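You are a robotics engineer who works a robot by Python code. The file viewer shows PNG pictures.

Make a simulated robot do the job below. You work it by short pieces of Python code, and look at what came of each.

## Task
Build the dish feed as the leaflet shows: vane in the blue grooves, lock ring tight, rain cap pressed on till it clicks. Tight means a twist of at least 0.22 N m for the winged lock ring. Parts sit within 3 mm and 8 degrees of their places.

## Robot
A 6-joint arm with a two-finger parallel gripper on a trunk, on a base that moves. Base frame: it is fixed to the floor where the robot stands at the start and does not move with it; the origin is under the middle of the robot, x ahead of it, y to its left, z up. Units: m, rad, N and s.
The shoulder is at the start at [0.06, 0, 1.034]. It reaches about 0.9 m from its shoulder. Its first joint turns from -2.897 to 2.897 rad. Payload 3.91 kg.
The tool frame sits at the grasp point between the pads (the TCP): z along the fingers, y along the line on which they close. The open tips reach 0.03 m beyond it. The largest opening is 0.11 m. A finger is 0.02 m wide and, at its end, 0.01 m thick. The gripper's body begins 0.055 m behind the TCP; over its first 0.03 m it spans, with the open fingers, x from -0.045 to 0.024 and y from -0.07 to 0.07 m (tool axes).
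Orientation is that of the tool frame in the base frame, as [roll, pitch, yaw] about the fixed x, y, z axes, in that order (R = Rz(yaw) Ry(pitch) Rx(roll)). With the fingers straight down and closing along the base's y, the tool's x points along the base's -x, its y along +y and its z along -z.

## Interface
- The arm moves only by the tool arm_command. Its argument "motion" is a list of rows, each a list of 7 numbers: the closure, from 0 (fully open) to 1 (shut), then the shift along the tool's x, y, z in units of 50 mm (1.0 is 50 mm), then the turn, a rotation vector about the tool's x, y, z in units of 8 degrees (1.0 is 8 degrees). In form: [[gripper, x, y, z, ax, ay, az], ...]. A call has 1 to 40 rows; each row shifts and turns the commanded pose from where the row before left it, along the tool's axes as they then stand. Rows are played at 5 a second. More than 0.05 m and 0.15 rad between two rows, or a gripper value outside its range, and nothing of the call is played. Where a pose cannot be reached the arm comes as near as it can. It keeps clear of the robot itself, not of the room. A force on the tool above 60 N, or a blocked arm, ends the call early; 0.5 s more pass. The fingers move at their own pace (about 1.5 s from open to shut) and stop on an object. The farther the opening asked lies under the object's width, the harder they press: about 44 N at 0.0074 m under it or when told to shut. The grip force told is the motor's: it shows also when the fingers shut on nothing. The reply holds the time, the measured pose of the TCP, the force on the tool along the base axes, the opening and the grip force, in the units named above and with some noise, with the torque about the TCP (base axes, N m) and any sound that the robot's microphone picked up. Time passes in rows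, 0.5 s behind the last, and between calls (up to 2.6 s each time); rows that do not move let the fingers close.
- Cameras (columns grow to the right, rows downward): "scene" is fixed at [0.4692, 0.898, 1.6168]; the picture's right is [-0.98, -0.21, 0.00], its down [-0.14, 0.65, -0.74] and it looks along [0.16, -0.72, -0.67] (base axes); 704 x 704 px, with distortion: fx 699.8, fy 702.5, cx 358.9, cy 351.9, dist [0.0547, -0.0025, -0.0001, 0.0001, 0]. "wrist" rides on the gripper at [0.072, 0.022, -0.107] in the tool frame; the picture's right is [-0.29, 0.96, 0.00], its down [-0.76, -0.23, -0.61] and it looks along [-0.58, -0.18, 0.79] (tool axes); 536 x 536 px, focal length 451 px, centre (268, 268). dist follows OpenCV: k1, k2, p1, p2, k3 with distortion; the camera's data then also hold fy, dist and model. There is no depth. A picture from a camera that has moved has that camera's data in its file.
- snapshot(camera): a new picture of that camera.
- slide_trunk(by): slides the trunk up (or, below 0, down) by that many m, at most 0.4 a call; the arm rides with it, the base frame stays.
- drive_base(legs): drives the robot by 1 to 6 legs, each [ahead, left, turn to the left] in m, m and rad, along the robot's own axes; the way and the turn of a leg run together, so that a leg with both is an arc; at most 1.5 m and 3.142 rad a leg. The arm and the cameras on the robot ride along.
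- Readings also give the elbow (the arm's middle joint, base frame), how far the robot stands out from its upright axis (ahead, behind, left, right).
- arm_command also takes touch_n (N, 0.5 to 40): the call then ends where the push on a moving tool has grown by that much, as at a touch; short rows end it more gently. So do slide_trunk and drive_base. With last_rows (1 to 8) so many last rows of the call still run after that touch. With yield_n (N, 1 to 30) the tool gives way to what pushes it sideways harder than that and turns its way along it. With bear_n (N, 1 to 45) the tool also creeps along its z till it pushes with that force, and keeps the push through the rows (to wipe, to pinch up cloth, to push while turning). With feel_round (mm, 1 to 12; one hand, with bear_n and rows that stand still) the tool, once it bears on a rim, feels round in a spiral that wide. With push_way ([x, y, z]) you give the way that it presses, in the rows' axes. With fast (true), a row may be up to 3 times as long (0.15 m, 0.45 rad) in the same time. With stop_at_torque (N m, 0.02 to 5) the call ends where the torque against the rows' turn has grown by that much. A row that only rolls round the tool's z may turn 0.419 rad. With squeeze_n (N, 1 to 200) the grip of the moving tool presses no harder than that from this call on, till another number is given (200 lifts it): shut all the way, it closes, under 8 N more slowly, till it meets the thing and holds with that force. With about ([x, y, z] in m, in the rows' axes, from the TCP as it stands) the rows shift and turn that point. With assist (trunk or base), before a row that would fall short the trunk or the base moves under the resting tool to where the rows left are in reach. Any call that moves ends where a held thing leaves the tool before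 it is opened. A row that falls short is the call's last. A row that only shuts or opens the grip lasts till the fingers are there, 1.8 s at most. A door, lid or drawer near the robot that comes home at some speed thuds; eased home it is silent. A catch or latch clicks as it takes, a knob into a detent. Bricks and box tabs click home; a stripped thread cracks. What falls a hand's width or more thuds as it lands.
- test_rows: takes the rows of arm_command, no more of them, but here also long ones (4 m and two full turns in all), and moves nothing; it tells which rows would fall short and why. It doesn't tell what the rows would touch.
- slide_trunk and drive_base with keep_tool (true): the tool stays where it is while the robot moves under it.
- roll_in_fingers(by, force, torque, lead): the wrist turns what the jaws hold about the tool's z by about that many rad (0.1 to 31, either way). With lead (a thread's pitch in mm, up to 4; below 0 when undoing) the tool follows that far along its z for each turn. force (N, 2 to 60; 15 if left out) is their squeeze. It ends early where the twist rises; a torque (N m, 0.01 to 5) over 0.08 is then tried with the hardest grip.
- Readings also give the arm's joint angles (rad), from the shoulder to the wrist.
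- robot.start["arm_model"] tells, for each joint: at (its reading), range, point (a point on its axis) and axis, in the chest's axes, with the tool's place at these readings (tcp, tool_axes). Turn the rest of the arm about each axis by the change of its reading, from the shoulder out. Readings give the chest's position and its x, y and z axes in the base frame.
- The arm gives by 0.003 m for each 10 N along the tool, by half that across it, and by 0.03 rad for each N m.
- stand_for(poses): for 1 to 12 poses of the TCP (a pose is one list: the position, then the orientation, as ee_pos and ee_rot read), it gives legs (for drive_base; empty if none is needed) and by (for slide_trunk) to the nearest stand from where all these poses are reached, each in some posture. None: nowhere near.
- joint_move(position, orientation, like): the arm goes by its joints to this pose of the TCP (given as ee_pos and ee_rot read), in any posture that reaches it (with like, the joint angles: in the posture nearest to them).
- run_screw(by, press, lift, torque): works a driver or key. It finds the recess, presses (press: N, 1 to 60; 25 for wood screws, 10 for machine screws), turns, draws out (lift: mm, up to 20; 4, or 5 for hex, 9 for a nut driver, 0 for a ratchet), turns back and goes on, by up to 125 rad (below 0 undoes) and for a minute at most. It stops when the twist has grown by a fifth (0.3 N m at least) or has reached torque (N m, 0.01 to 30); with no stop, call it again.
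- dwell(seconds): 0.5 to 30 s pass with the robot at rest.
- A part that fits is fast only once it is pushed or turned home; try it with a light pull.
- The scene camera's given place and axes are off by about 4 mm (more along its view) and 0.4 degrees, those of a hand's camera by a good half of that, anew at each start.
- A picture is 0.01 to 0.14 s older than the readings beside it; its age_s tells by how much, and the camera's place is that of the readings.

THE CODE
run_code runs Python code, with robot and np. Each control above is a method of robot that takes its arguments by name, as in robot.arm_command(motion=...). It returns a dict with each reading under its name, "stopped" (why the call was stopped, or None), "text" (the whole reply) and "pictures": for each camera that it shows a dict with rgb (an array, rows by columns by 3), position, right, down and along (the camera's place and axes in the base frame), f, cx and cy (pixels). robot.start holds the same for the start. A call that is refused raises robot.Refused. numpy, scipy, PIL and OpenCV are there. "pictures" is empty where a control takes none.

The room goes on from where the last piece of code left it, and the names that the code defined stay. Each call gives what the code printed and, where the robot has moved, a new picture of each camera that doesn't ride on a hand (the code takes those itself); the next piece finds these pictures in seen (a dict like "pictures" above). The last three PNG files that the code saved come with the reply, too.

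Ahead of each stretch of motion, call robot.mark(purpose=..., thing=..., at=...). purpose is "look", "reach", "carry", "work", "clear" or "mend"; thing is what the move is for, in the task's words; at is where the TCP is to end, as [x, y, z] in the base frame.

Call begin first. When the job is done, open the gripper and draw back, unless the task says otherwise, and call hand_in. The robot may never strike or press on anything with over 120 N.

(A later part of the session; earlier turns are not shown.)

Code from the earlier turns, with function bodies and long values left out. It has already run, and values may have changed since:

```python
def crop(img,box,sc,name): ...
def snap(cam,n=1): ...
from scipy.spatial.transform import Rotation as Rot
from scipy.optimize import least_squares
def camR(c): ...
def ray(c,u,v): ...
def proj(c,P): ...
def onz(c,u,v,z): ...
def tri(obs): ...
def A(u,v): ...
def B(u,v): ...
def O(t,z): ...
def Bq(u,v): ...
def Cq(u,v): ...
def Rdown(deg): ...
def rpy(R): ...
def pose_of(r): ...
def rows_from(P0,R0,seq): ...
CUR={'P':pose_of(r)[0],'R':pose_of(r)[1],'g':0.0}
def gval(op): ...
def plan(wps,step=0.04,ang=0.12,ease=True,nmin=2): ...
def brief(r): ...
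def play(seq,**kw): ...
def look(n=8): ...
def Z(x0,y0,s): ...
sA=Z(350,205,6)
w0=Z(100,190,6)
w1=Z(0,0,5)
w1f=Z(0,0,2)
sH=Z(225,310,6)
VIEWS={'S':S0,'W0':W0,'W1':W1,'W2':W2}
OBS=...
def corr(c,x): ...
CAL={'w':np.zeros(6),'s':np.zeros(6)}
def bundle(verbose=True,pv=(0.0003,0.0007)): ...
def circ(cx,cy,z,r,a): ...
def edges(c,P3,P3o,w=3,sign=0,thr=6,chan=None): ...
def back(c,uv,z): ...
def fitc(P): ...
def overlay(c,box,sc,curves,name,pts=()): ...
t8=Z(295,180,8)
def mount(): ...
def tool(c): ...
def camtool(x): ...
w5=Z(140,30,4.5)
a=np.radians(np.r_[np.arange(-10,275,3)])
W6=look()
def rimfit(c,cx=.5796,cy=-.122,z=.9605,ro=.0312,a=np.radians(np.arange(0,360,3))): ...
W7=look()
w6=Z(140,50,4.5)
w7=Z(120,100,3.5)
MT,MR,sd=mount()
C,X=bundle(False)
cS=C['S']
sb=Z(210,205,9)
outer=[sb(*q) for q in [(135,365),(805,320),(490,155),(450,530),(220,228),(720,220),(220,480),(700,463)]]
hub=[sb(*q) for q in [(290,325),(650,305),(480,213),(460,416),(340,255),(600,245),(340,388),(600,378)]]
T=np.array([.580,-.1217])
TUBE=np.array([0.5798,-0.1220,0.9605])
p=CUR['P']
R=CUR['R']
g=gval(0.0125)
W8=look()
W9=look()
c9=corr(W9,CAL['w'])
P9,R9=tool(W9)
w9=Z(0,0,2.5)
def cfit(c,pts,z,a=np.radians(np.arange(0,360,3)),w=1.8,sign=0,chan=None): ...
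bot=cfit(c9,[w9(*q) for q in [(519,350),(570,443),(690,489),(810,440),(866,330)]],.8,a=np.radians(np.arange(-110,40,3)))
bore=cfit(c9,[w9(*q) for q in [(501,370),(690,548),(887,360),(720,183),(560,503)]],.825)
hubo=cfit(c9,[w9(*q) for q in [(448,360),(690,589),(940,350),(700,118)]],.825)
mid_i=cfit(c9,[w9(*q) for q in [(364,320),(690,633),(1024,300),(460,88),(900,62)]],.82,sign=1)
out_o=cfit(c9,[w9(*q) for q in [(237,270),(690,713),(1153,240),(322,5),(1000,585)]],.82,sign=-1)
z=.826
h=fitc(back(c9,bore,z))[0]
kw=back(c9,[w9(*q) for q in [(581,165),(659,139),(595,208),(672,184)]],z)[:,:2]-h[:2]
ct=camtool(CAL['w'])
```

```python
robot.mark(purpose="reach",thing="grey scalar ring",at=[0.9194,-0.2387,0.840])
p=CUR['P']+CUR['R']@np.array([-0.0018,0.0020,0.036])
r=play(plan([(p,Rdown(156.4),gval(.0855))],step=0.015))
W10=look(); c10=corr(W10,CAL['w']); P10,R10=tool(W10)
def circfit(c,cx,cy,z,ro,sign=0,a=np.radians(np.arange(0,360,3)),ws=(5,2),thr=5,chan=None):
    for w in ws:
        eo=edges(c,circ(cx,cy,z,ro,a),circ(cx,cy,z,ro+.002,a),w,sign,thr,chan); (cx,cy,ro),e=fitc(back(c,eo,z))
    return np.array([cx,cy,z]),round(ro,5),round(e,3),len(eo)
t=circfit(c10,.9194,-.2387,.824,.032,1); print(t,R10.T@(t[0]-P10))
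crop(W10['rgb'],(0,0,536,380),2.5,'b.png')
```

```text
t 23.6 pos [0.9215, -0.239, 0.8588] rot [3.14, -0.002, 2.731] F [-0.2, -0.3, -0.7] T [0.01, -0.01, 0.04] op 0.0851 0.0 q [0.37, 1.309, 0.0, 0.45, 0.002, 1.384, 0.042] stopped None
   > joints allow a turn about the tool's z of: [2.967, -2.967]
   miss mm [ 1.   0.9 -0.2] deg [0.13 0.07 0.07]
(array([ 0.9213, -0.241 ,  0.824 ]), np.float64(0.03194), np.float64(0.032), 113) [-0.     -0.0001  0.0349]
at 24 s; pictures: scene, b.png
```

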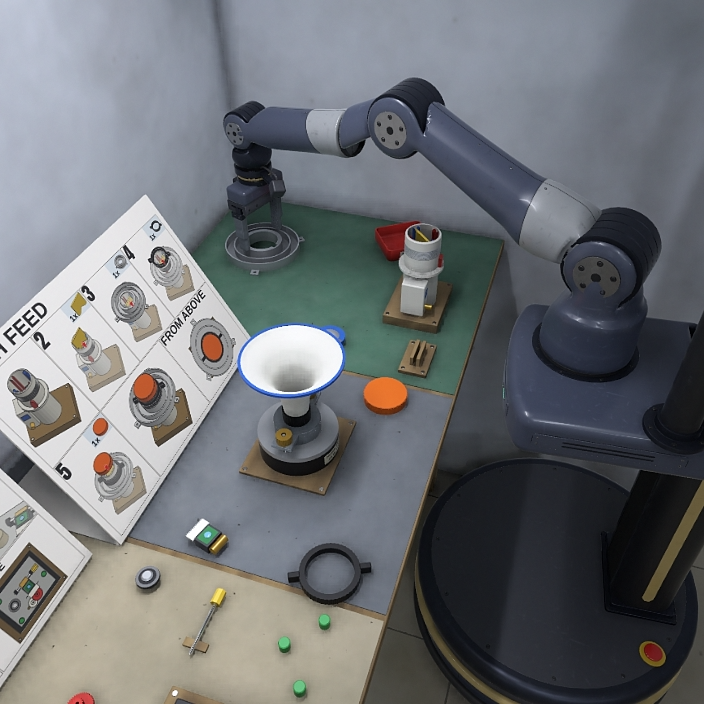

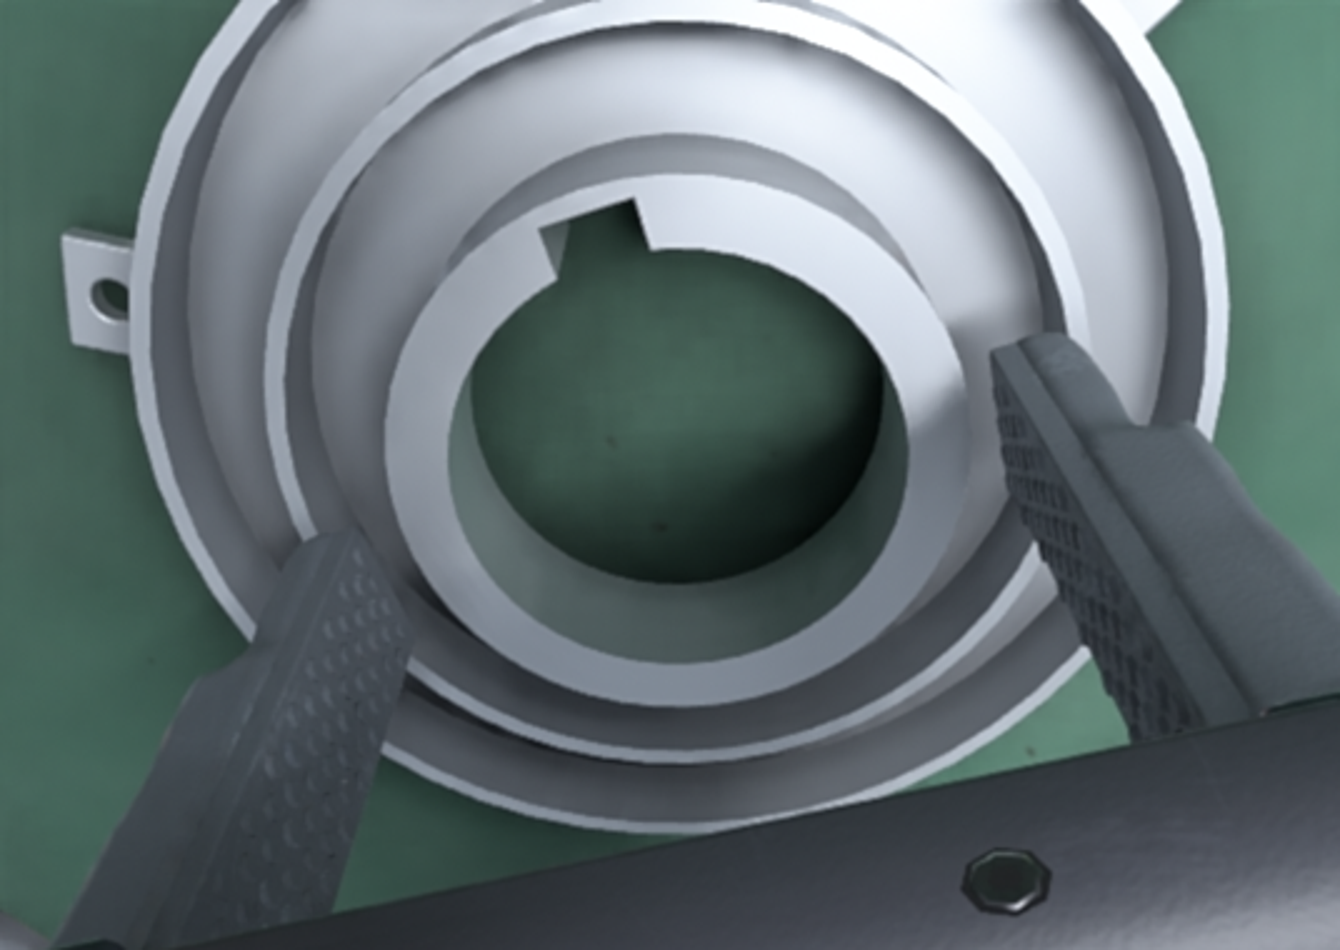

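```python
p=CUR['P'];R=CUR['R'];g=CUR['g']
r=play([(p+[0,0,-0.005*i],R,g) for i in range(1,5)],touch_n=5)
if not r['stopped']:
    r=play([(CUR['P'],R,1.0)],squeeze_n=40)
W11=look(); c11=corr(W11,CAL['w']); P11,R11=tool(W11)
def intool(W): 
    c=camtool(CAL['w']); c['rgb']=W['rgb']; return c
for z in (.014,.015,.016): print(circfit(intool(W11),0,0,z,.032,1))
crop(W11['rgb'],(0,0,536,380),2.5,'b.png')
```

```text
t 24.9 pos [0.9201, -0.2406, 0.8397] rot [3.14, -0.002, 2.731] F [-0.3, 0.1, -0.1] T [-0.02, -0.05, 0.02] op 0.0851 0.1 q [0.37, 1.335, 0.0, 0.454, 0.002, 1.353, 0.042] stopped None
   > joints allow a turn about the tool's z of: [2.967, -2.967]
   miss mm [-0.4 -0.7  0.7] deg [0.13 0.07 0.07]
t 25.9 pos [0.9199, -0.2407, 0.8402] rot [3.141, -0.002, 2.732] F [0.8, -1.3, 4.1] T [-0.05, 0.31, 0.09] op 0.0781 43.6 q [0.37, 1.335, 0.0, 0.454, 0.002, 1.353, 0.04] stopped None
   > mean force: [0.37, 0.3, 1.18]
   > joints allow a turn about the tool's z of: [2.967, -2.967]
   miss mm [-0.6 -0.8  1.2] deg [0.08 0.09 0.13]
(array([ 0.0015, -0.0003,  0.014 ]), np.float64(0.0314), np.float64(0.038), 113)
(array([ 0.0009, -0.0004,  0.015 ]), np.float64(0.03166), np.float64(0.039), 113)
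(array([ 0.0003, -0.0006,  0.016 ]), np.float64(0.03192), np.float64(0.039), 113)
at 26 s; pictures: scene, b.png
```

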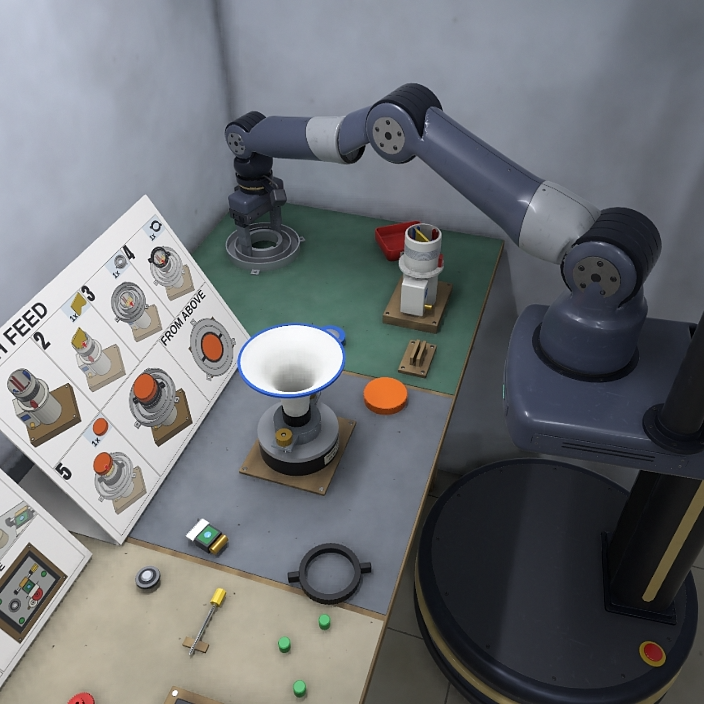

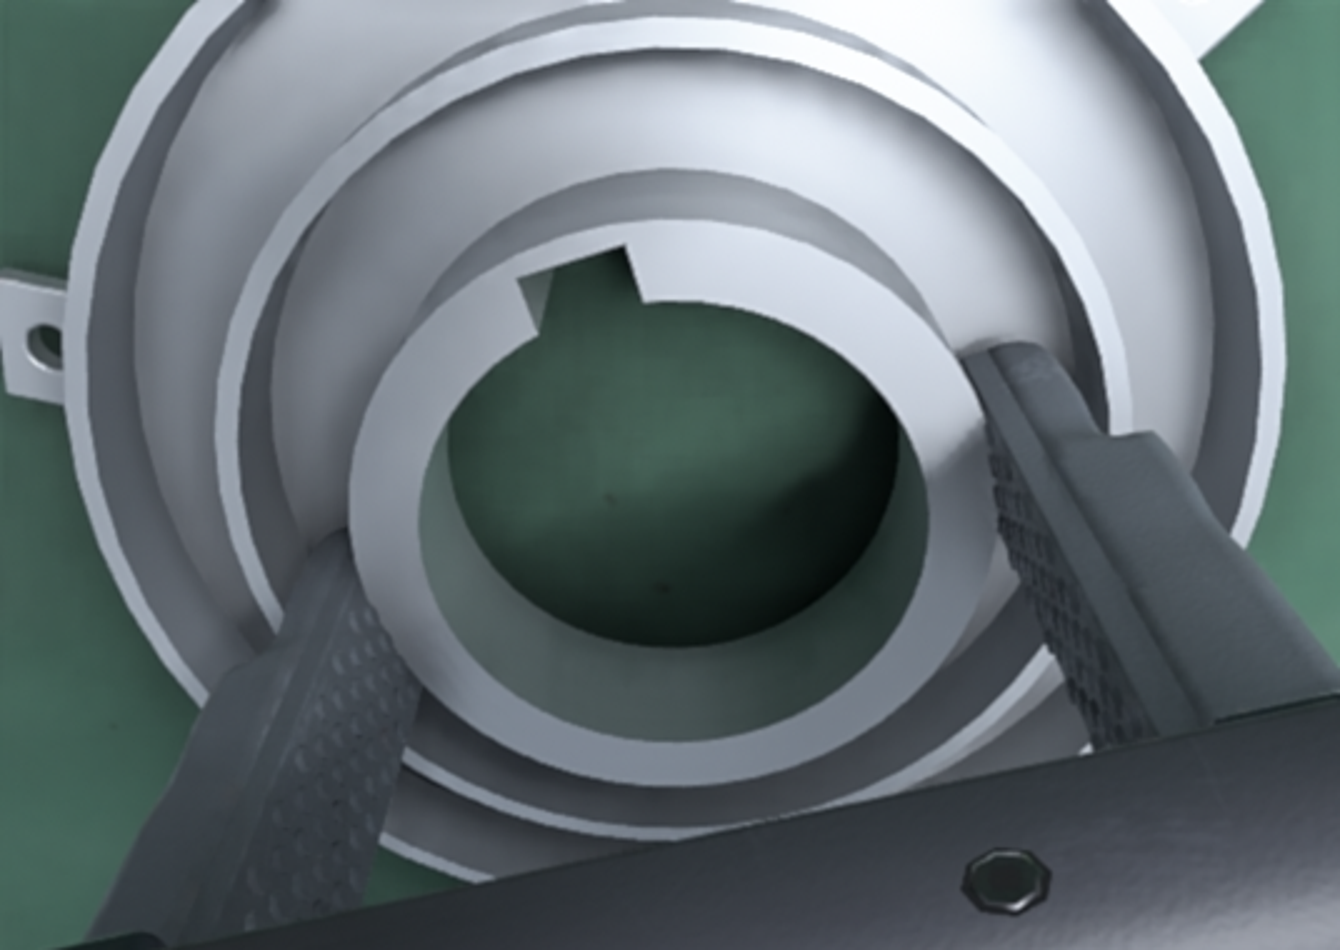

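```python
robot.mark(purpose="carry",thing="grey scalar ring",at=[0.580,-0.122,1.010])
p=CUR['P']
r=play(plan([(p+[-.004,.001,0.035],Rdown(156.4),1),([0.80,-0.198,1.0],Rdown(163),1),([0.65,-0.146,1.03],Rdown(171),1),([0.5802,-0.1215,1.010],Rdown(174),1)],step=0.033))
W12=look(); S12=snap('scene',6); P12,R12=tool(W12); print(P12,np.degrees(Rot.from_matrix(R12@CUR['R'].T).as_rotvec()))
print(circfit(intool(W12),0,0,.016,.032,0,ws=(3,2)))
crop(W12['rgb'],(130,70,410,330),4.5,'b.png'); crop(S12['rgb'],(370,165,480,295),8,'a.png')
```

```text
t 30.3 pos [0.5815, -0.1218, 1.0117] rot [-3.139, 0.002, 3.031] F [-0.5, -0.5, -1.7] T [-0.01, -0.02, -0.01] op 0.0781 44.0 q [0.408, 0.152, 0.0, 1.897, 0.002, 1.089, -0.297] stopped None
   > joints allow a turn about the tool's z of: [3.316, -2.618]
   miss mm [ 1.3 -0.3  1.7] deg [-0.16 -0.1  -0.34]
[ 0.582  -0.1224  1.0132] [-0.1552 -0.2075 -0.2861]
(array([ 0.0004, -0.0007,  0.016 ]), np.float64(0.03192), np.float64(0.047), 98)
at 30 s; pictures: scene, b.png, a.png
```

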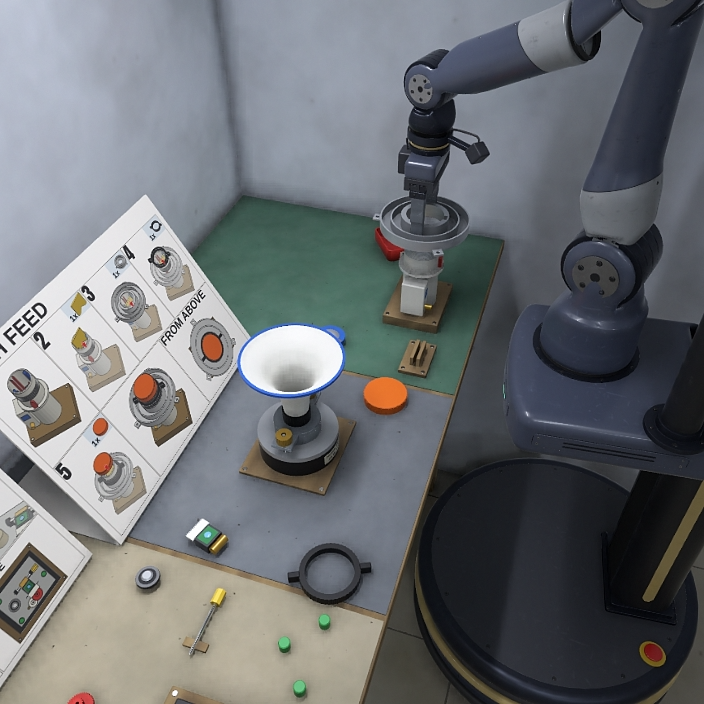

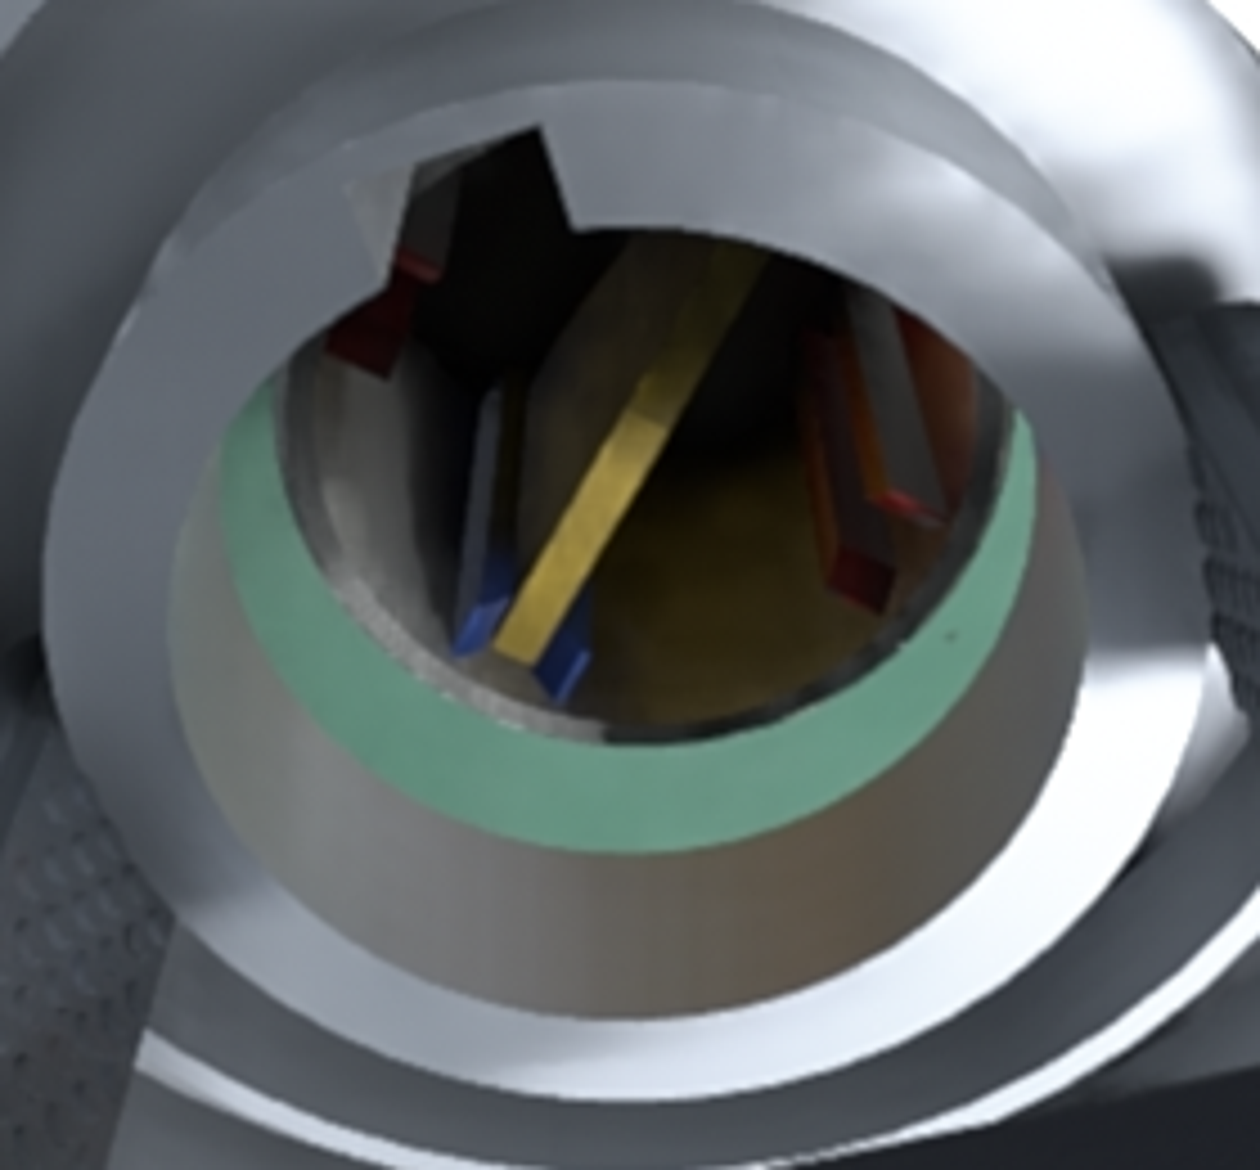

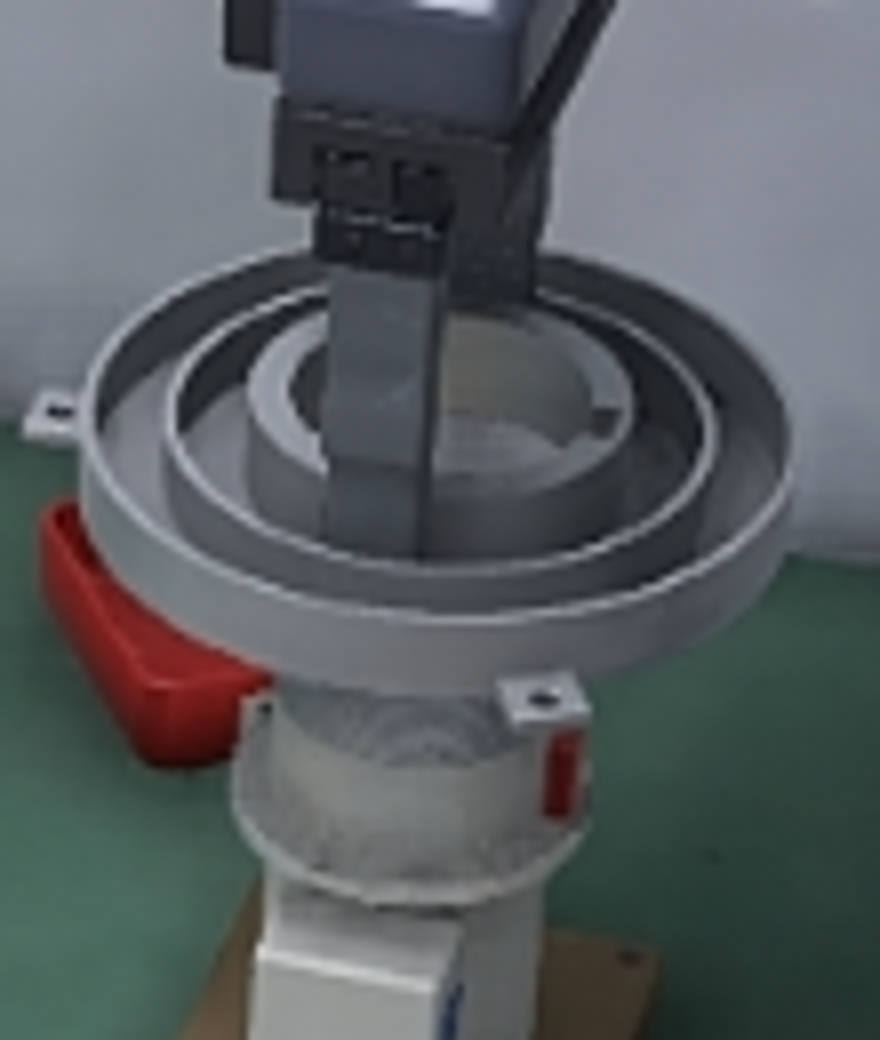

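```python
def fitknown(c,uv,r,x0):
    rays=np.array([ray(c,*q) for q in uv])
    def f(x):
        P=c['position']+rays*((x[2]-c['position'][2])/rays[:,2])[:,None]
        return (np.linalg.norm(P[:,:2]-x[:2],axis=1)-r)*1e3
    s=least_squares(f,x0,loss='cauchy',f_scale=.2,x_scale=1e-3); return s.x,round(np.median(np.abs(s.fun)),3)
ct=intool(W12); GREEN=[-1,1,0]; af=np.radians(np.arange(115,280,3))
e1=edges(ct,circ(.001,0,.0512,.0311,af),circ(.001,0,.0512,.034,af),7,1,3,GREEN)
e2=edges(ct,circ(0,-.0006,.04,.032,af),circ(0,-.0006,.04,.034,af),4,-1,3,GREEN)
print('tube',fitknown(ct,e1,.0311,[0,0,.05]),[ (z,fitc(back(ct,e1,z))[0]) for z in (.050,.051,.052)])
print('bore',fitknown(ct,e2,.032,[0,0,.04]),fitc(back(ct,e2,.04)))
w12=Z(130,70,4.5)
kw=back(ct,[w12(*q) for q in [(340,184),(541,125),(381,287),(576,232)]],.016)[:,:2]-[.0004,-.0007]; print(kw,np.degrees(np.arctan2(kw[:,1].mean(),kw[:,0].mean())))
v=back(ct,[w12(*q) for q in [(533,668),(768,262)]],.056); d=v[1]-v[0]; print('vane dir',np.degrees(np.arctan2(d[1],d[0])))
rb=back(ct,[w12(*q) for q in [(388,380),(882,494),(432,281),(826,586)]],.051); print(rb,rb.mean(0)); d=rb[1]+rb[3]-rb[0]-rb[2]; print(np.degrees(np.arctan2(d[1],d[0])))
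```

```text
tube (array([0.0013, 0.0009, 0.0524]), np.float64(0.053)) [(0.05, array([0.0023, 0.0012, 0.0306])), (0.051, array([0.0019, 0.0011, 0.0308])), (0.052, array([0.0014, 0.0009, 0.031 ]))]
bore (array([ 0.0004, -0.0006,  0.0386]), np.float64(0.031)) (array([-0.0003, -0.0008,  0.0323]), np.float64(0.03168820767340125))
[[ 0.038  -0.0063]
 [ 0.0377  0.0063]
 [ 0.0313 -0.0062]
 [ 0.0311  0.0064]] 0.08011462016810615
vane dir 44.75443046699755
[[ 0.0128 -0.0174  0.051 ]
 [-0.009   0.0191  0.051 ]
 [ 0.0195 -0.011   0.051 ]
 [-0.0162  0.0124  0.051 ]] [0.0018 0.0008 0.051 ]
133.85311333893443
at 30 s; pictures: none, as the robot has not moved
```

```python
robot.mark(purpose="carry",thing="grey scalar ring",at=[0.580,-0.121,0.943])
R=Rdown(174.5); p1=CUR['P']+CUR['R']@np.array([0.0012,0.0013,0.004])
seq=[(p1,R,1)]+[(p1+np.array([0,0,-0.0048*i]),R,1) for i in range(1,15)]
r=play(seq,touch_n=6)
W13=look(); S13=snap('scene',6); print(tool(W13)[0])
print(circfit(intool(W13),0,0,.016,.0406,0,ws=(3,2)),circfit(intool(W12),0,0,.016,.0406,0,ws=(3,2)))
crop(W13['rgb'],(100,60,440,380),3.5,'b.png'); crop(S13['rgb'],(370,190,480,320),8,'a.png')
```

```text
t 33.8 pos [0.5811, -0.1216, 0.9482] rot [-3.14, 0.005, 3.049] F [2.6, 1.0, -1.3] T [-0.01, -0.02, -0.01] op 0.0781 43.4 q [0.407, 0.276, 0.0, 1.995, 0.002, 0.867, -0.312] stopped stopped in row 15: the force on the tool changed by as much as was asked; the commanded pose now lies on the row's line, as far along as the tool got
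   > joints allow a turn about the tool's z of: [3.316, -2.618]
   > stopped in row 15: the force on the tool changed by as much as was asked; the commanded pose now lies on the row's line, as far along as the tool got
   miss mm [ 2.  -1.5  9.4] deg [-0.12 -0.28  0.19]
[ 0.5815 -0.1223  0.947 ]
(array([ 0.0003, -0.0006,  0.016 ]), np.float64(0.04053), np.float64(0.064), 74) (array([ 0.0003, -0.0006,  0.016 ]), np.float64(0.04055), np.float64(0.046), 108)
at 34 s; pictures: scene, b.png, a.png
```

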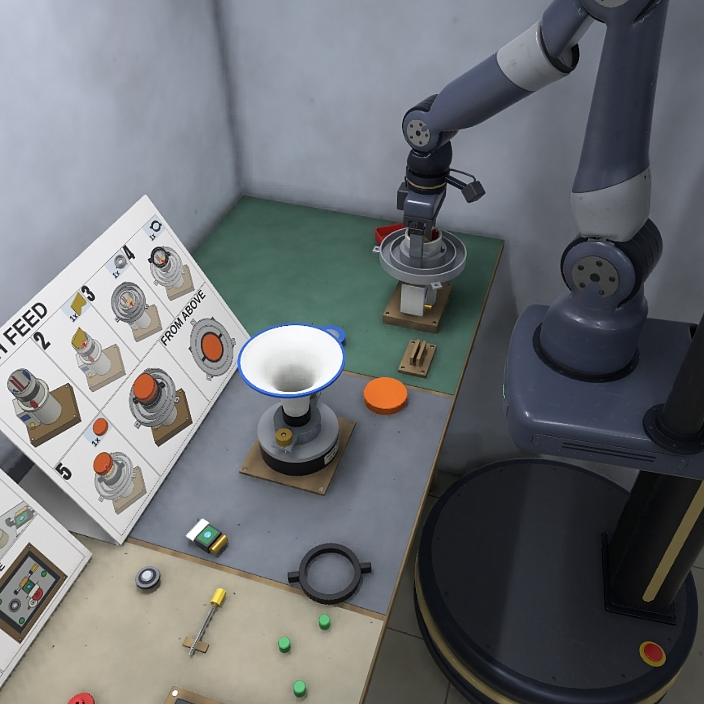

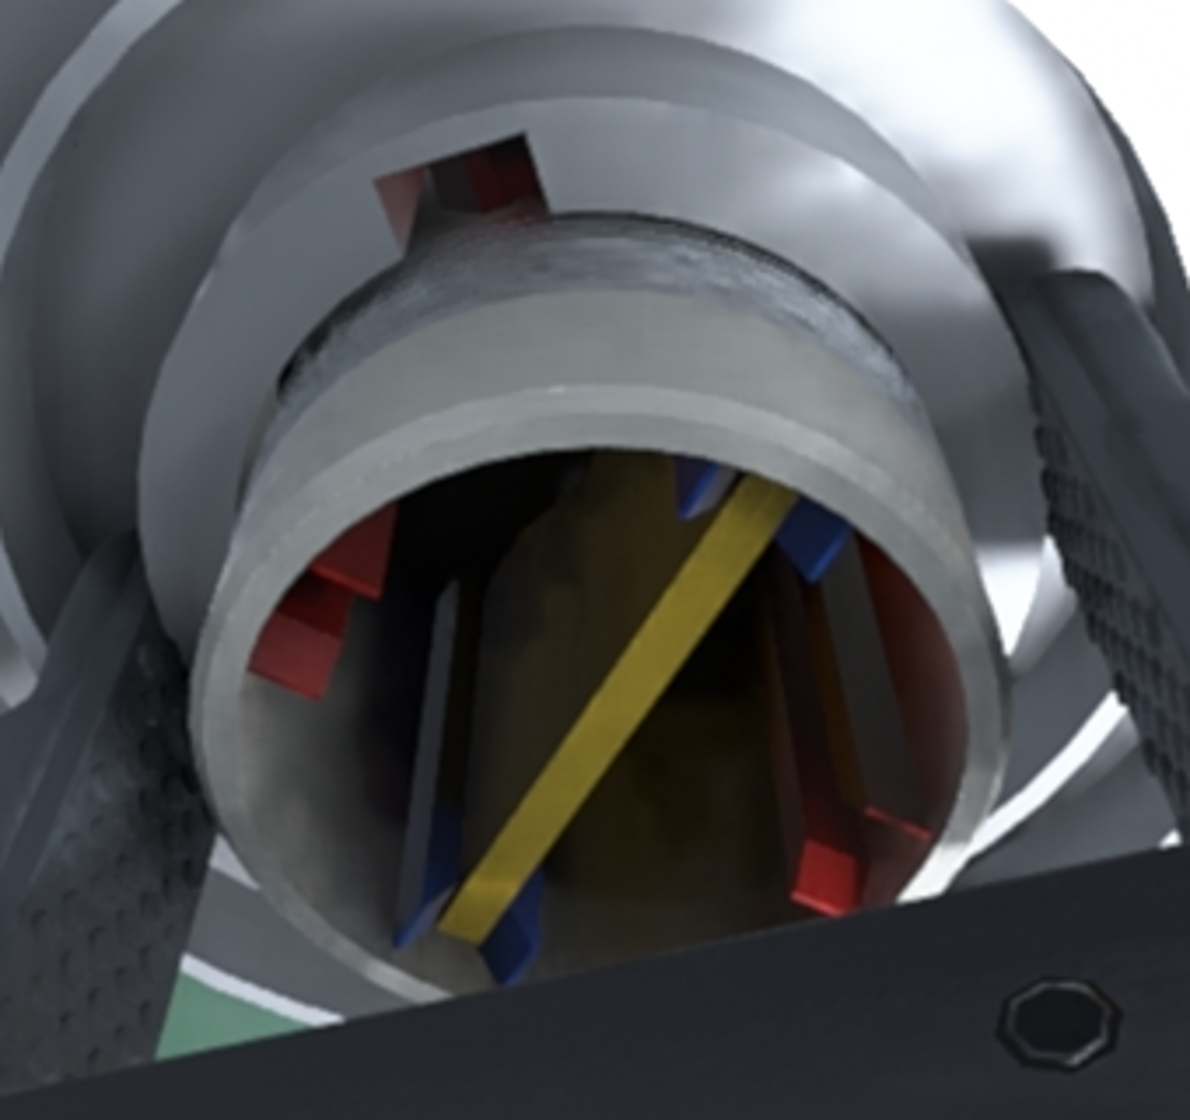

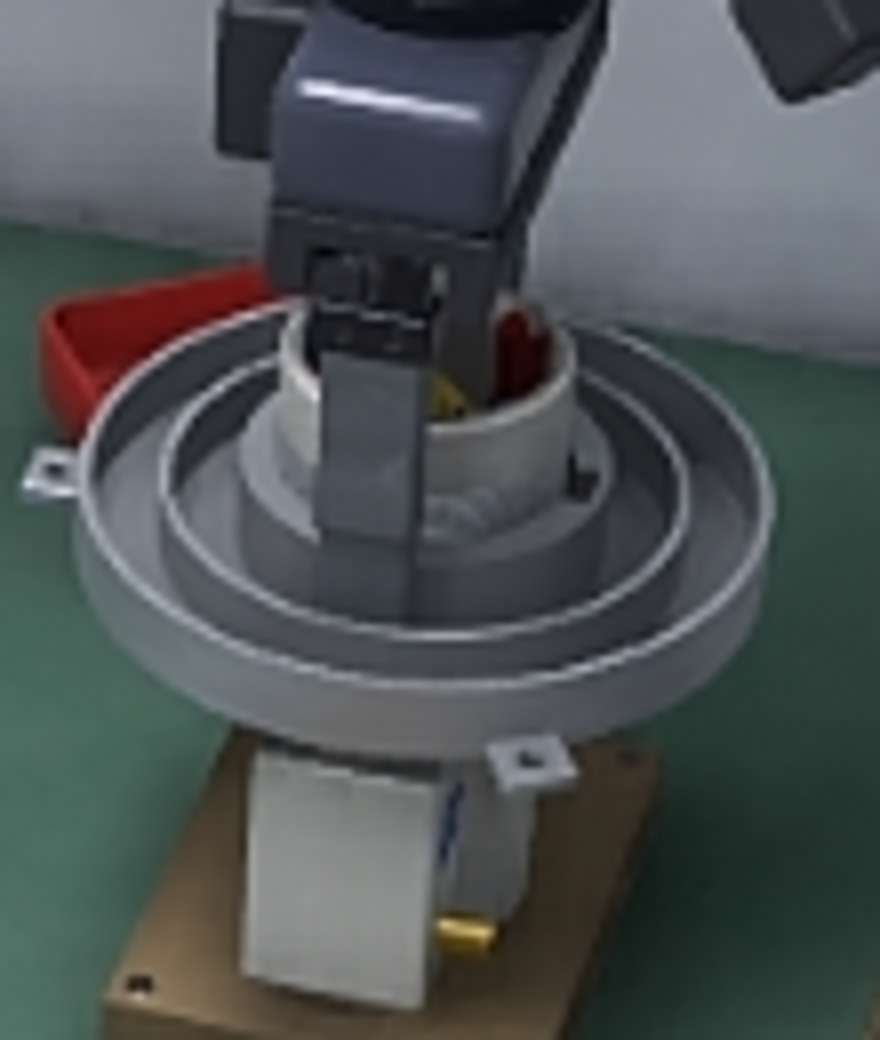

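```python
CUR['P']=np.array([CUR['P'][0],CUR['P'][1],0.9470])
robot.mark(purpose="work",thing="grey scalar ring",at=[0.580,-0.121,0.943])
p=CUR['P']+[0.0005,0,0];R=CUR['R']
r=play([(p+[0,0,-0.0012*i],R,1) for i in range(1,9)],touch_n=10)
W14=look(); print(tool(W14)[0])
ct=intool(W14)
print(circfit(ct,0,0,.016,.0406,0,ws=(3,2)))
crop(W14['rgb'],(100,60,440,380),3.5,'b.png')
```

```text
t 35.7 pos [0.5818, -0.1209, 0.9411] rot [3.141, 0.007, 3.047] F [3.5, 0.7, 1.0] T [0.04, -0.09, -0.01] op 0.0781 43.4 q [0.407, 0.293, 0.0, 2.004, 0.003, 0.838, -0.314] stopped None
   > joints allow a turn about the tool's z of: [3.316, -2.618]
   miss mm [ 2.2 -0.8  3.7] deg [-0.   -0.4   0.08]
[ 0.5808 -0.1207  0.9415]
(array([ 0.0004, -0.0006,  0.016 ]), np.float64(0.04048), np.float64(0.061), 67)
at 36 s; pictures: scene, b.png
```

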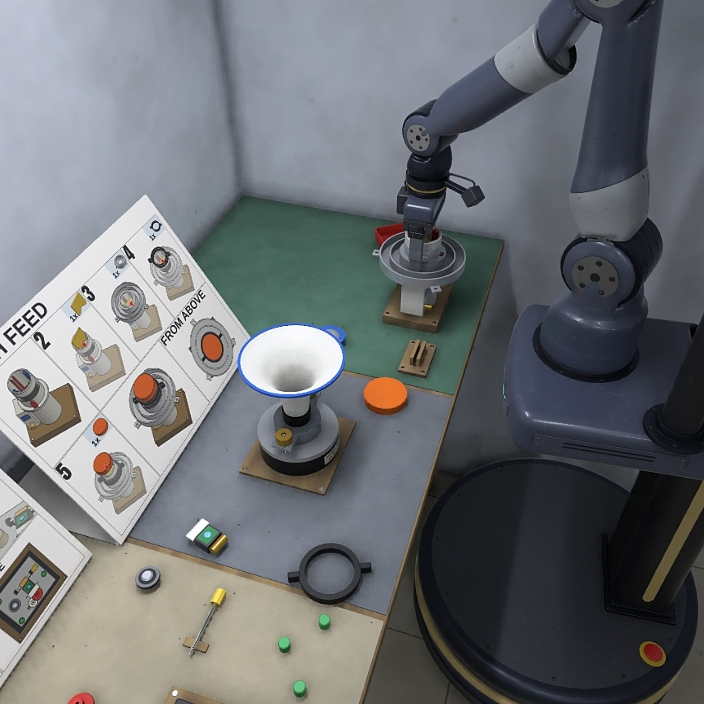

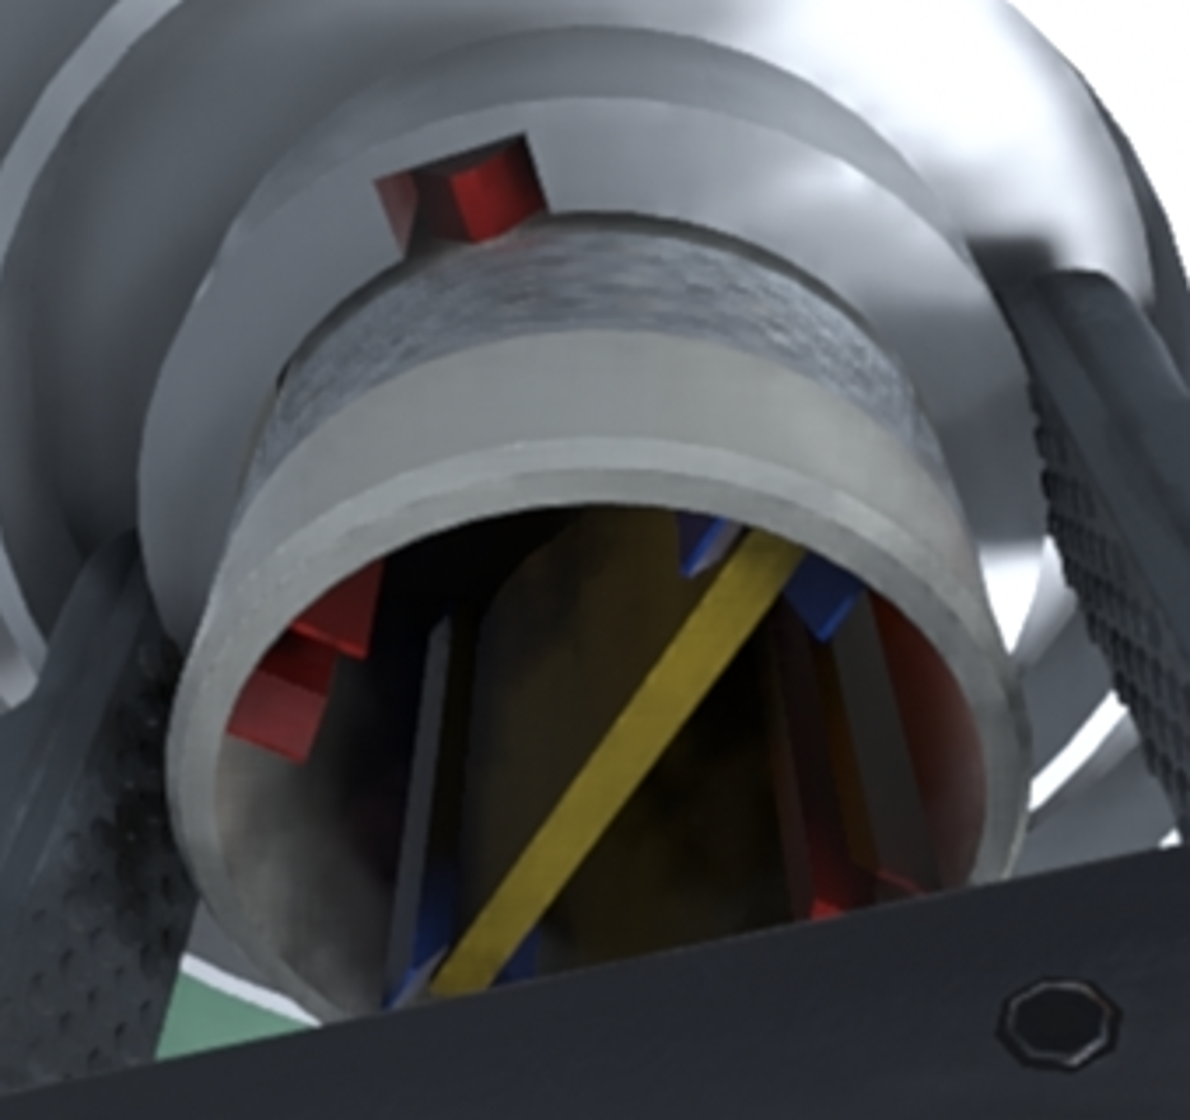

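```python
def gam(img,g=.5): return (255*(img/255.)**g).astype(np.uint8)
crop(gam(W13['rgb']),(180,170,360,350),6,'a.png')
crop(gam(W8['rgb']),(200,90,350,240),7,'b.png')
w13=Z(100,60,3.5)
VIEWS.update(W12=W12,W13=W13,W14=W14,W8=W8); w8=Z(140,50,3.5)
OBS['blueL'].update(W13=w13(682,520),W14=w13(687,579),W8=w8(347,245)); OBS['blueR'].update(W13=w13(814,583),W14=w13(823,641),W8=w8(451,211))
OBS['redR2'].update(W13=w13(793,896),W12=w12(826,586),W8=w8(648,397))
OBS['redL2']={'W5':w5(424,566),'W6':w6(380,590),'W12':w12(388,380),'W13':w13(320,700),'W14':w13(303,765)}
OBS['redR1']={'W5':w5(816,330),'W6':w6(786,344),'W12':w12(882,494),'W13':w13(868,808),'W14':w13(880,870)}
OBS['bn-']['W8']=w8(118,247); OBS['dl']['W8']=w8(826,667); OBS['key0']['W8']=w8(231,72)
OBS['ribbot']={'W5':w5(614,466),'W12':w12(484,399),'W13':w13(441,593),'W14':w13(432,627)}
OBS['vend']={'W12':w12(494,648),'W13':w13(438,928)}
C,X=bundle(False,pv=(0.0008,0.001)); print({k:X[k] for k in ('blueL','redR2','redL2','key0','ribbot','dl')})
for k in ('W12','W13','W14'):
    c=corr(C[k],-CAL['w']); print(k,tool(c)[0])
for z in (.953,.955,.957): print(z,[onz(C['W13'],*w13(*q),z)[:2]-TUBE[:2] for q in [(458,937),(772,484)]])
```

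```text
wrist [-0.0007 -0.0002 -0.0008 -0.002  -0.0006 -0.0008] +- [0.0006 0.0013 0.0016 0.0014 0.0018 0.0018]
scene [-0.0007  0.0018  0.0019 -0.003   0.0014  0.002 ] +- [0.0034 0.0037 0.0034 0.0032 0.0029 0.0033] cost 121.66448188100455
{'blueL': array([ 0.5626, -0.1082,  0.9608]), 'redR2': array([ 0.5999, -0.112 ,  0.9601]), 'redL2': array([ 0.567 , -0.1385,  0.9606]), 'key0': array([ 0.5445, -0.1125,  0.9021]), 'ribbot': array([ 0.5909, -0.1443,  0.9079]), 'dl': array([ 0.7206, -0.2196,  0.8   ])}
W12 [ 0.5812 -0.1223  1.0139]
W13 [ 0.5805 -0.1214  0.9488]
W14 [ 0.5806 -0.1212  0.9415]
0.953 [array([ 0.0203, -0.0212]), array([-0.0132,  0.0197])]
0.955 [array([ 0.0185, -0.0202]), array([-0.0143,  0.0199])]
0.957 [array([ 0.0167, -0.0192]), array([-0.0154,  0.02  ])]
at 36 s; pictures: a.png, b.png
```

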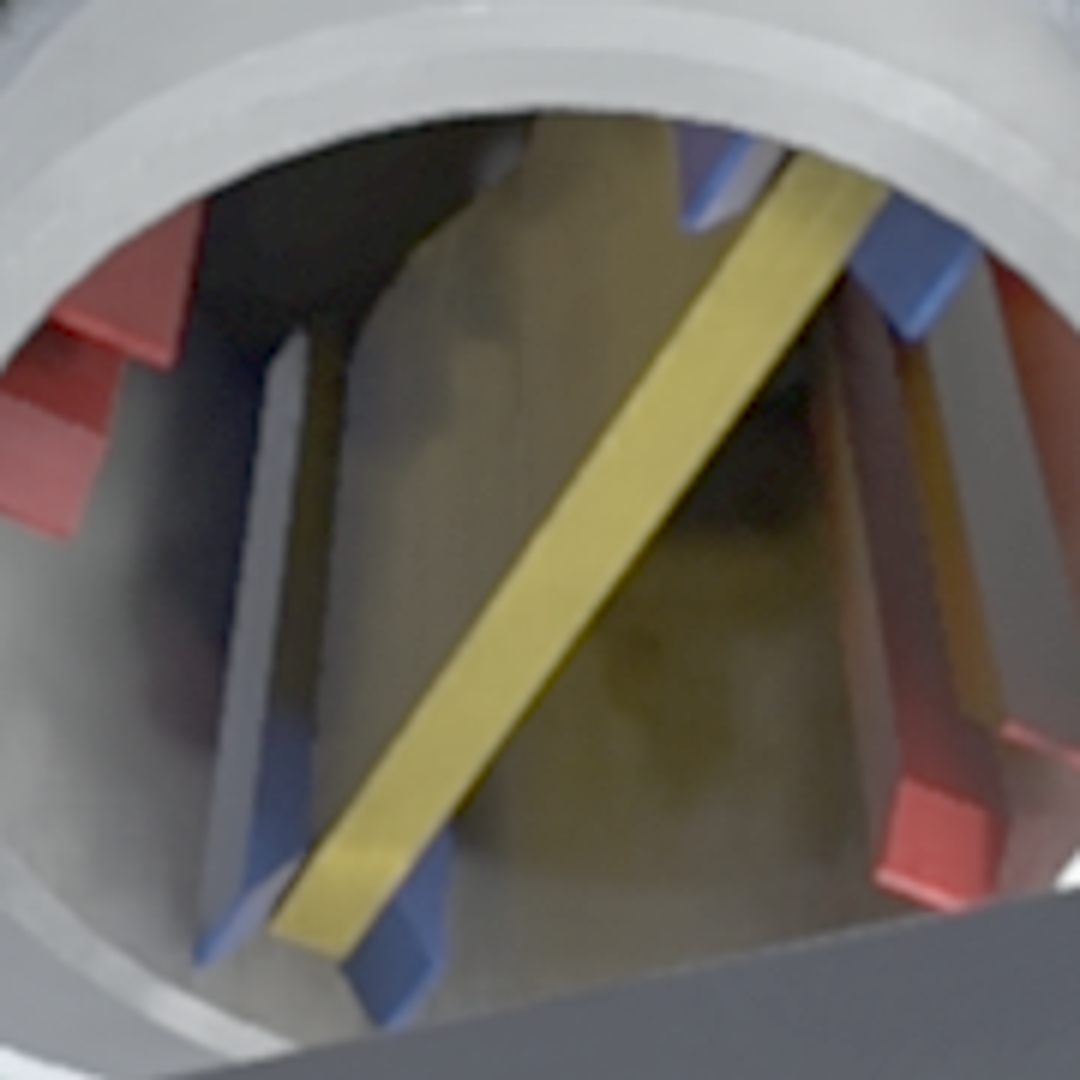

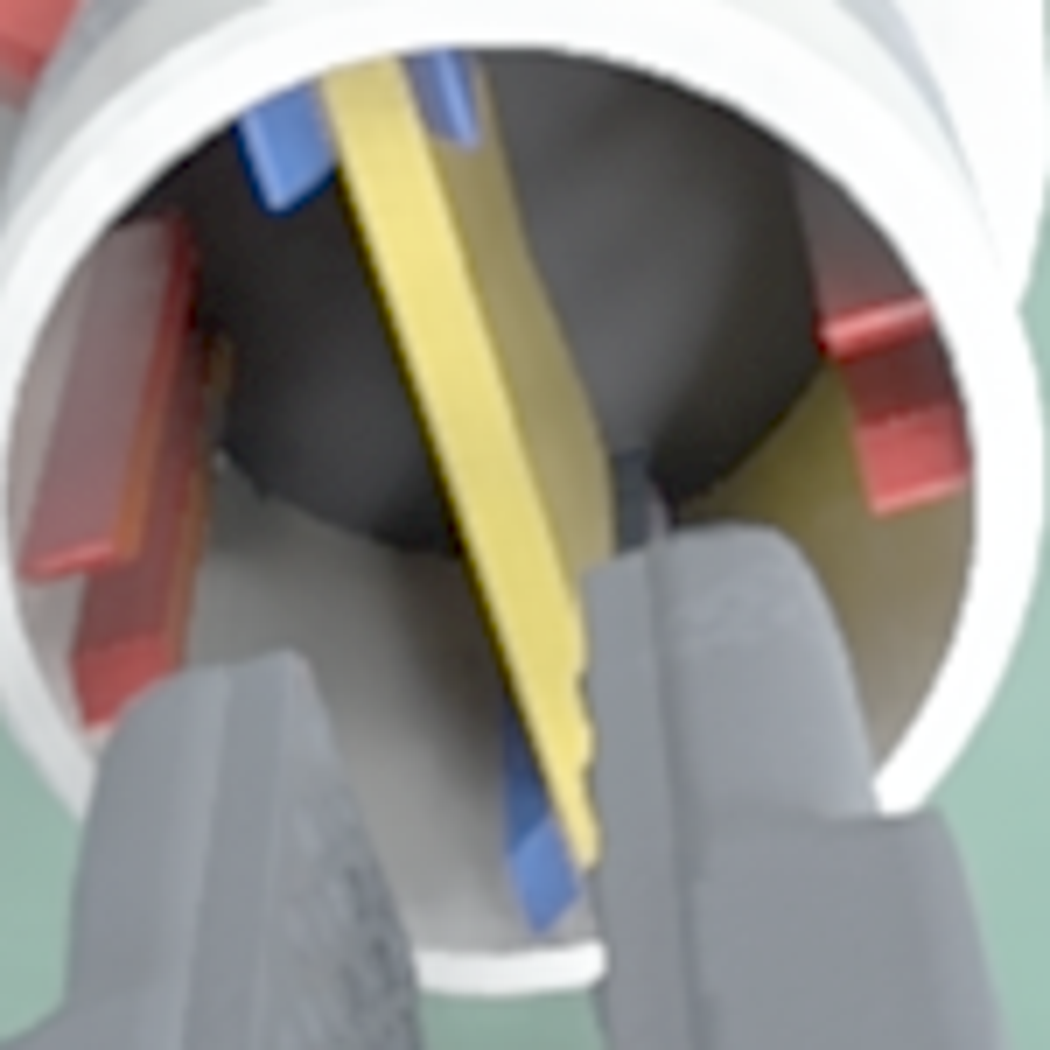

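```python
for n in list(OBS):
    rs={v:np.round(proj(C[v],X[n])[0]-OBS[n][v],1).tolist() for v in OBS[n]}
    if max(np.abs(list(rs.values())).ravel())>.7: print(n,rs)
del OBS['ribbot']
C,X=bundle(False,pv=(0.0008,0.001)); cS=C['S']
sc=Z(275,525,9)
lo=[sc(*q) for q in [(218,430),(775,415),(505,161),(490,671),(300,235),(700,235),(295,595),(695,598)]]
for z in (.81,.812,.814): print(z,fitc(back(cS,lo,z))[0],back(cS,[sc(113,446),sc(863,358)],z)[:,:2].ravel())
print('wing bottom',onz(cS,*sc(125,522),.8),[onz(cS,*sc(115,468),z) for z in (.81,.812,.814)])
hs=[sH(*q) for q in [(73,305),(722,280),(410,75),(390,530),(170,150),(630,135)]]; hw=[w1f(*q) for q in [(516,380),(780,124),(720,554),(580,215),(960,215),(560,490)]]
for z in (.98,.99,1.0): print('horn',z,fitc(back(cS,hs,z))[0],fitc(back(C['W1'],hw,z))[0])
cs=[sA(*q) for q in [(81,1128),(347,1128),(215,1031),(212,1222)]]; cw=[w0(*q) for q in [(730,320),(1104,320),(910,166),(925,476)]]; cw1=[w1(*q) for q in [(600,60),(660,210),(850,322),(1000,230),(1032,100)]]
for z in (.812,.814,.816): print('cap',z,fitc(back(cS,cs,z))[0],fitc(back(C['W0'],cw,z))[0],fitc(back(C['W1'],cw1,z))[0])
```

```text
redR2 {'W5': [-0.2, -0.2], 'W6': [0.3, -0.4], 'W7': [-0.1, -0.0], 'W13': [0.1, 0.1], 'W12': [-0.8, 0.9], 'W8': [-0.1, -0.1]}
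redL2 {'W5': [0.2, -0.2], 'W6': [-0.3, -0.8], 'W12': [0.0, 0.6], 'W13': [-0.3, 0.4], 'W14': [-0.0, -0.3]}
redR1 {'W5': [-0.0, 0.9], 'W6': [0.1, 0.5], 'W12': [1.0, -0.8], 'W13': [0.1, -0.2], 'W14': [-0.1, 0.1]}
ribbot {'W5': [0.2, 8.1], 'W12': [0.2, -1.3], 'W13': [-0.1, -0.3], 'W14': [0.2, 0.3]}
wrist [-0.0005 -0.0001 -0.0007 -0.0018 -0.0015 -0.0015] +- [0.0006 0.0013 0.0016 0.0014 0.0018 0.0018]
scene [-0.0009  0.002   0.0018 -0.0028  0.0017  0.0015] +- [0.0034 0.0038 0.0034 0.0032 0.0029 0.0033] cost 61.12908804763996
0.81 [0.6073 0.4413 0.0393] [0.6585 0.4585 0.5584 0.4229]
0.812 [0.607  0.4425 0.0392] [0.6581 0.4596 0.5582 0.4241]
0.814 [0.6067 0.4436 0.0391] [0.6576 0.4607 0.558  0.4253]
wing bottom [0.6559 0.4638 0.8   ] [array([0.6573, 0.4616, 0.81  ]), array([0.6568, 0.4627, 0.812 ]), array([0.6564, 0.4638, 0.814 ])]
horn 0.98 [0.7035 0.2464 0.074 ] [0.7053 0.2491 0.0722]
horn 0.99 [0.6999 0.2566 0.0729] [0.6997 0.2482 0.0693]
horn 1.0 [0.6977 0.2653 0.0697] [0.694  0.2472 0.0665]
cap 0.812 [0.5965 0.1193 0.0356] [0.5987 0.1218 0.0354] [0.5966 0.1222 0.0355]
cap 0.814 [0.5961 0.1213 0.0355] [0.5974 0.1222 0.0353] [0.5964 0.1227 0.0353]
cap 0.816 [0.5958 0.1232 0.0354] [0.5961 0.1227 0.0351] [0.5963 0.1232 0.0351]
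at 36 s; pictures: none, as the robot has not moved
```

```python
robot.mark(purpose="clear",thing="grey scalar ring",at=[0.580,-0.121,1.0])
p=CUR['P']+[0.001,-0.0005,0.002];R=CUR['R'];g=gval(0.0855)
r=play([(CUR['P'],R,g),(p+[0,0,.008],R,g),(p+[0,0,.03],R,g),(p+[0,0,.062],R,g)])
W15=look()
robot.mark(purpose="reach",thing="lock ring",at=[0.607,0.4425,0.833])
r=play(plan([([0.574,-0.04,1.04],Rdown(177),gval(.088)),([0.565,0.26,1.03],Rdown(190),gval(.094)),([0.598,0.42,0.95],Rdown(198),gval(.094)),([0.607,0.4425,0.872],Rdown(199.6),gval(.094))],step=0.042))
W16=look()
crop(W15['rgb'],(0,0,536,380),2,'a.png')
crop(W16['rgb'],(0,0,536,380),2.5,'b.png')
```

```text
t 37.2 pos [0.581, -0.121, 1.0056] rot [3.141, 0.007, 3.047] F [-0.1, 0.1, -0.6] T [-0.02, -0.03, 0.01] op 0.0852 0.2 q [0.405, 0.162, 0.0, 1.916, 0.002, 1.056, -0.311] stopped None
   > joints allow a turn about the tool's z of: [3.316, -2.618]
   miss mm [ 0.4 -0.4  4.2] deg [-0.   -0.4   0.08]
t 41.8 pos [0.6067, 0.4416, 0.8753] rot [-3.14, 0.0, -2.805] F [0.5, 0.0, 0.7] T [-0.01, 0.01, 0.01] op 0.094 0.1 q [-0.955, 0.906, 0.0, 1.22, -0.002, 1.016, 0.62] stopped None
   > joints allow a turn about the tool's z of: [2.269, -3.491]
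   miss mm [-0.3 -0.9  3.3] deg [-0.09 -0.03 -0.31]
at 42 s; pictures: scene, a.png, b.png
```

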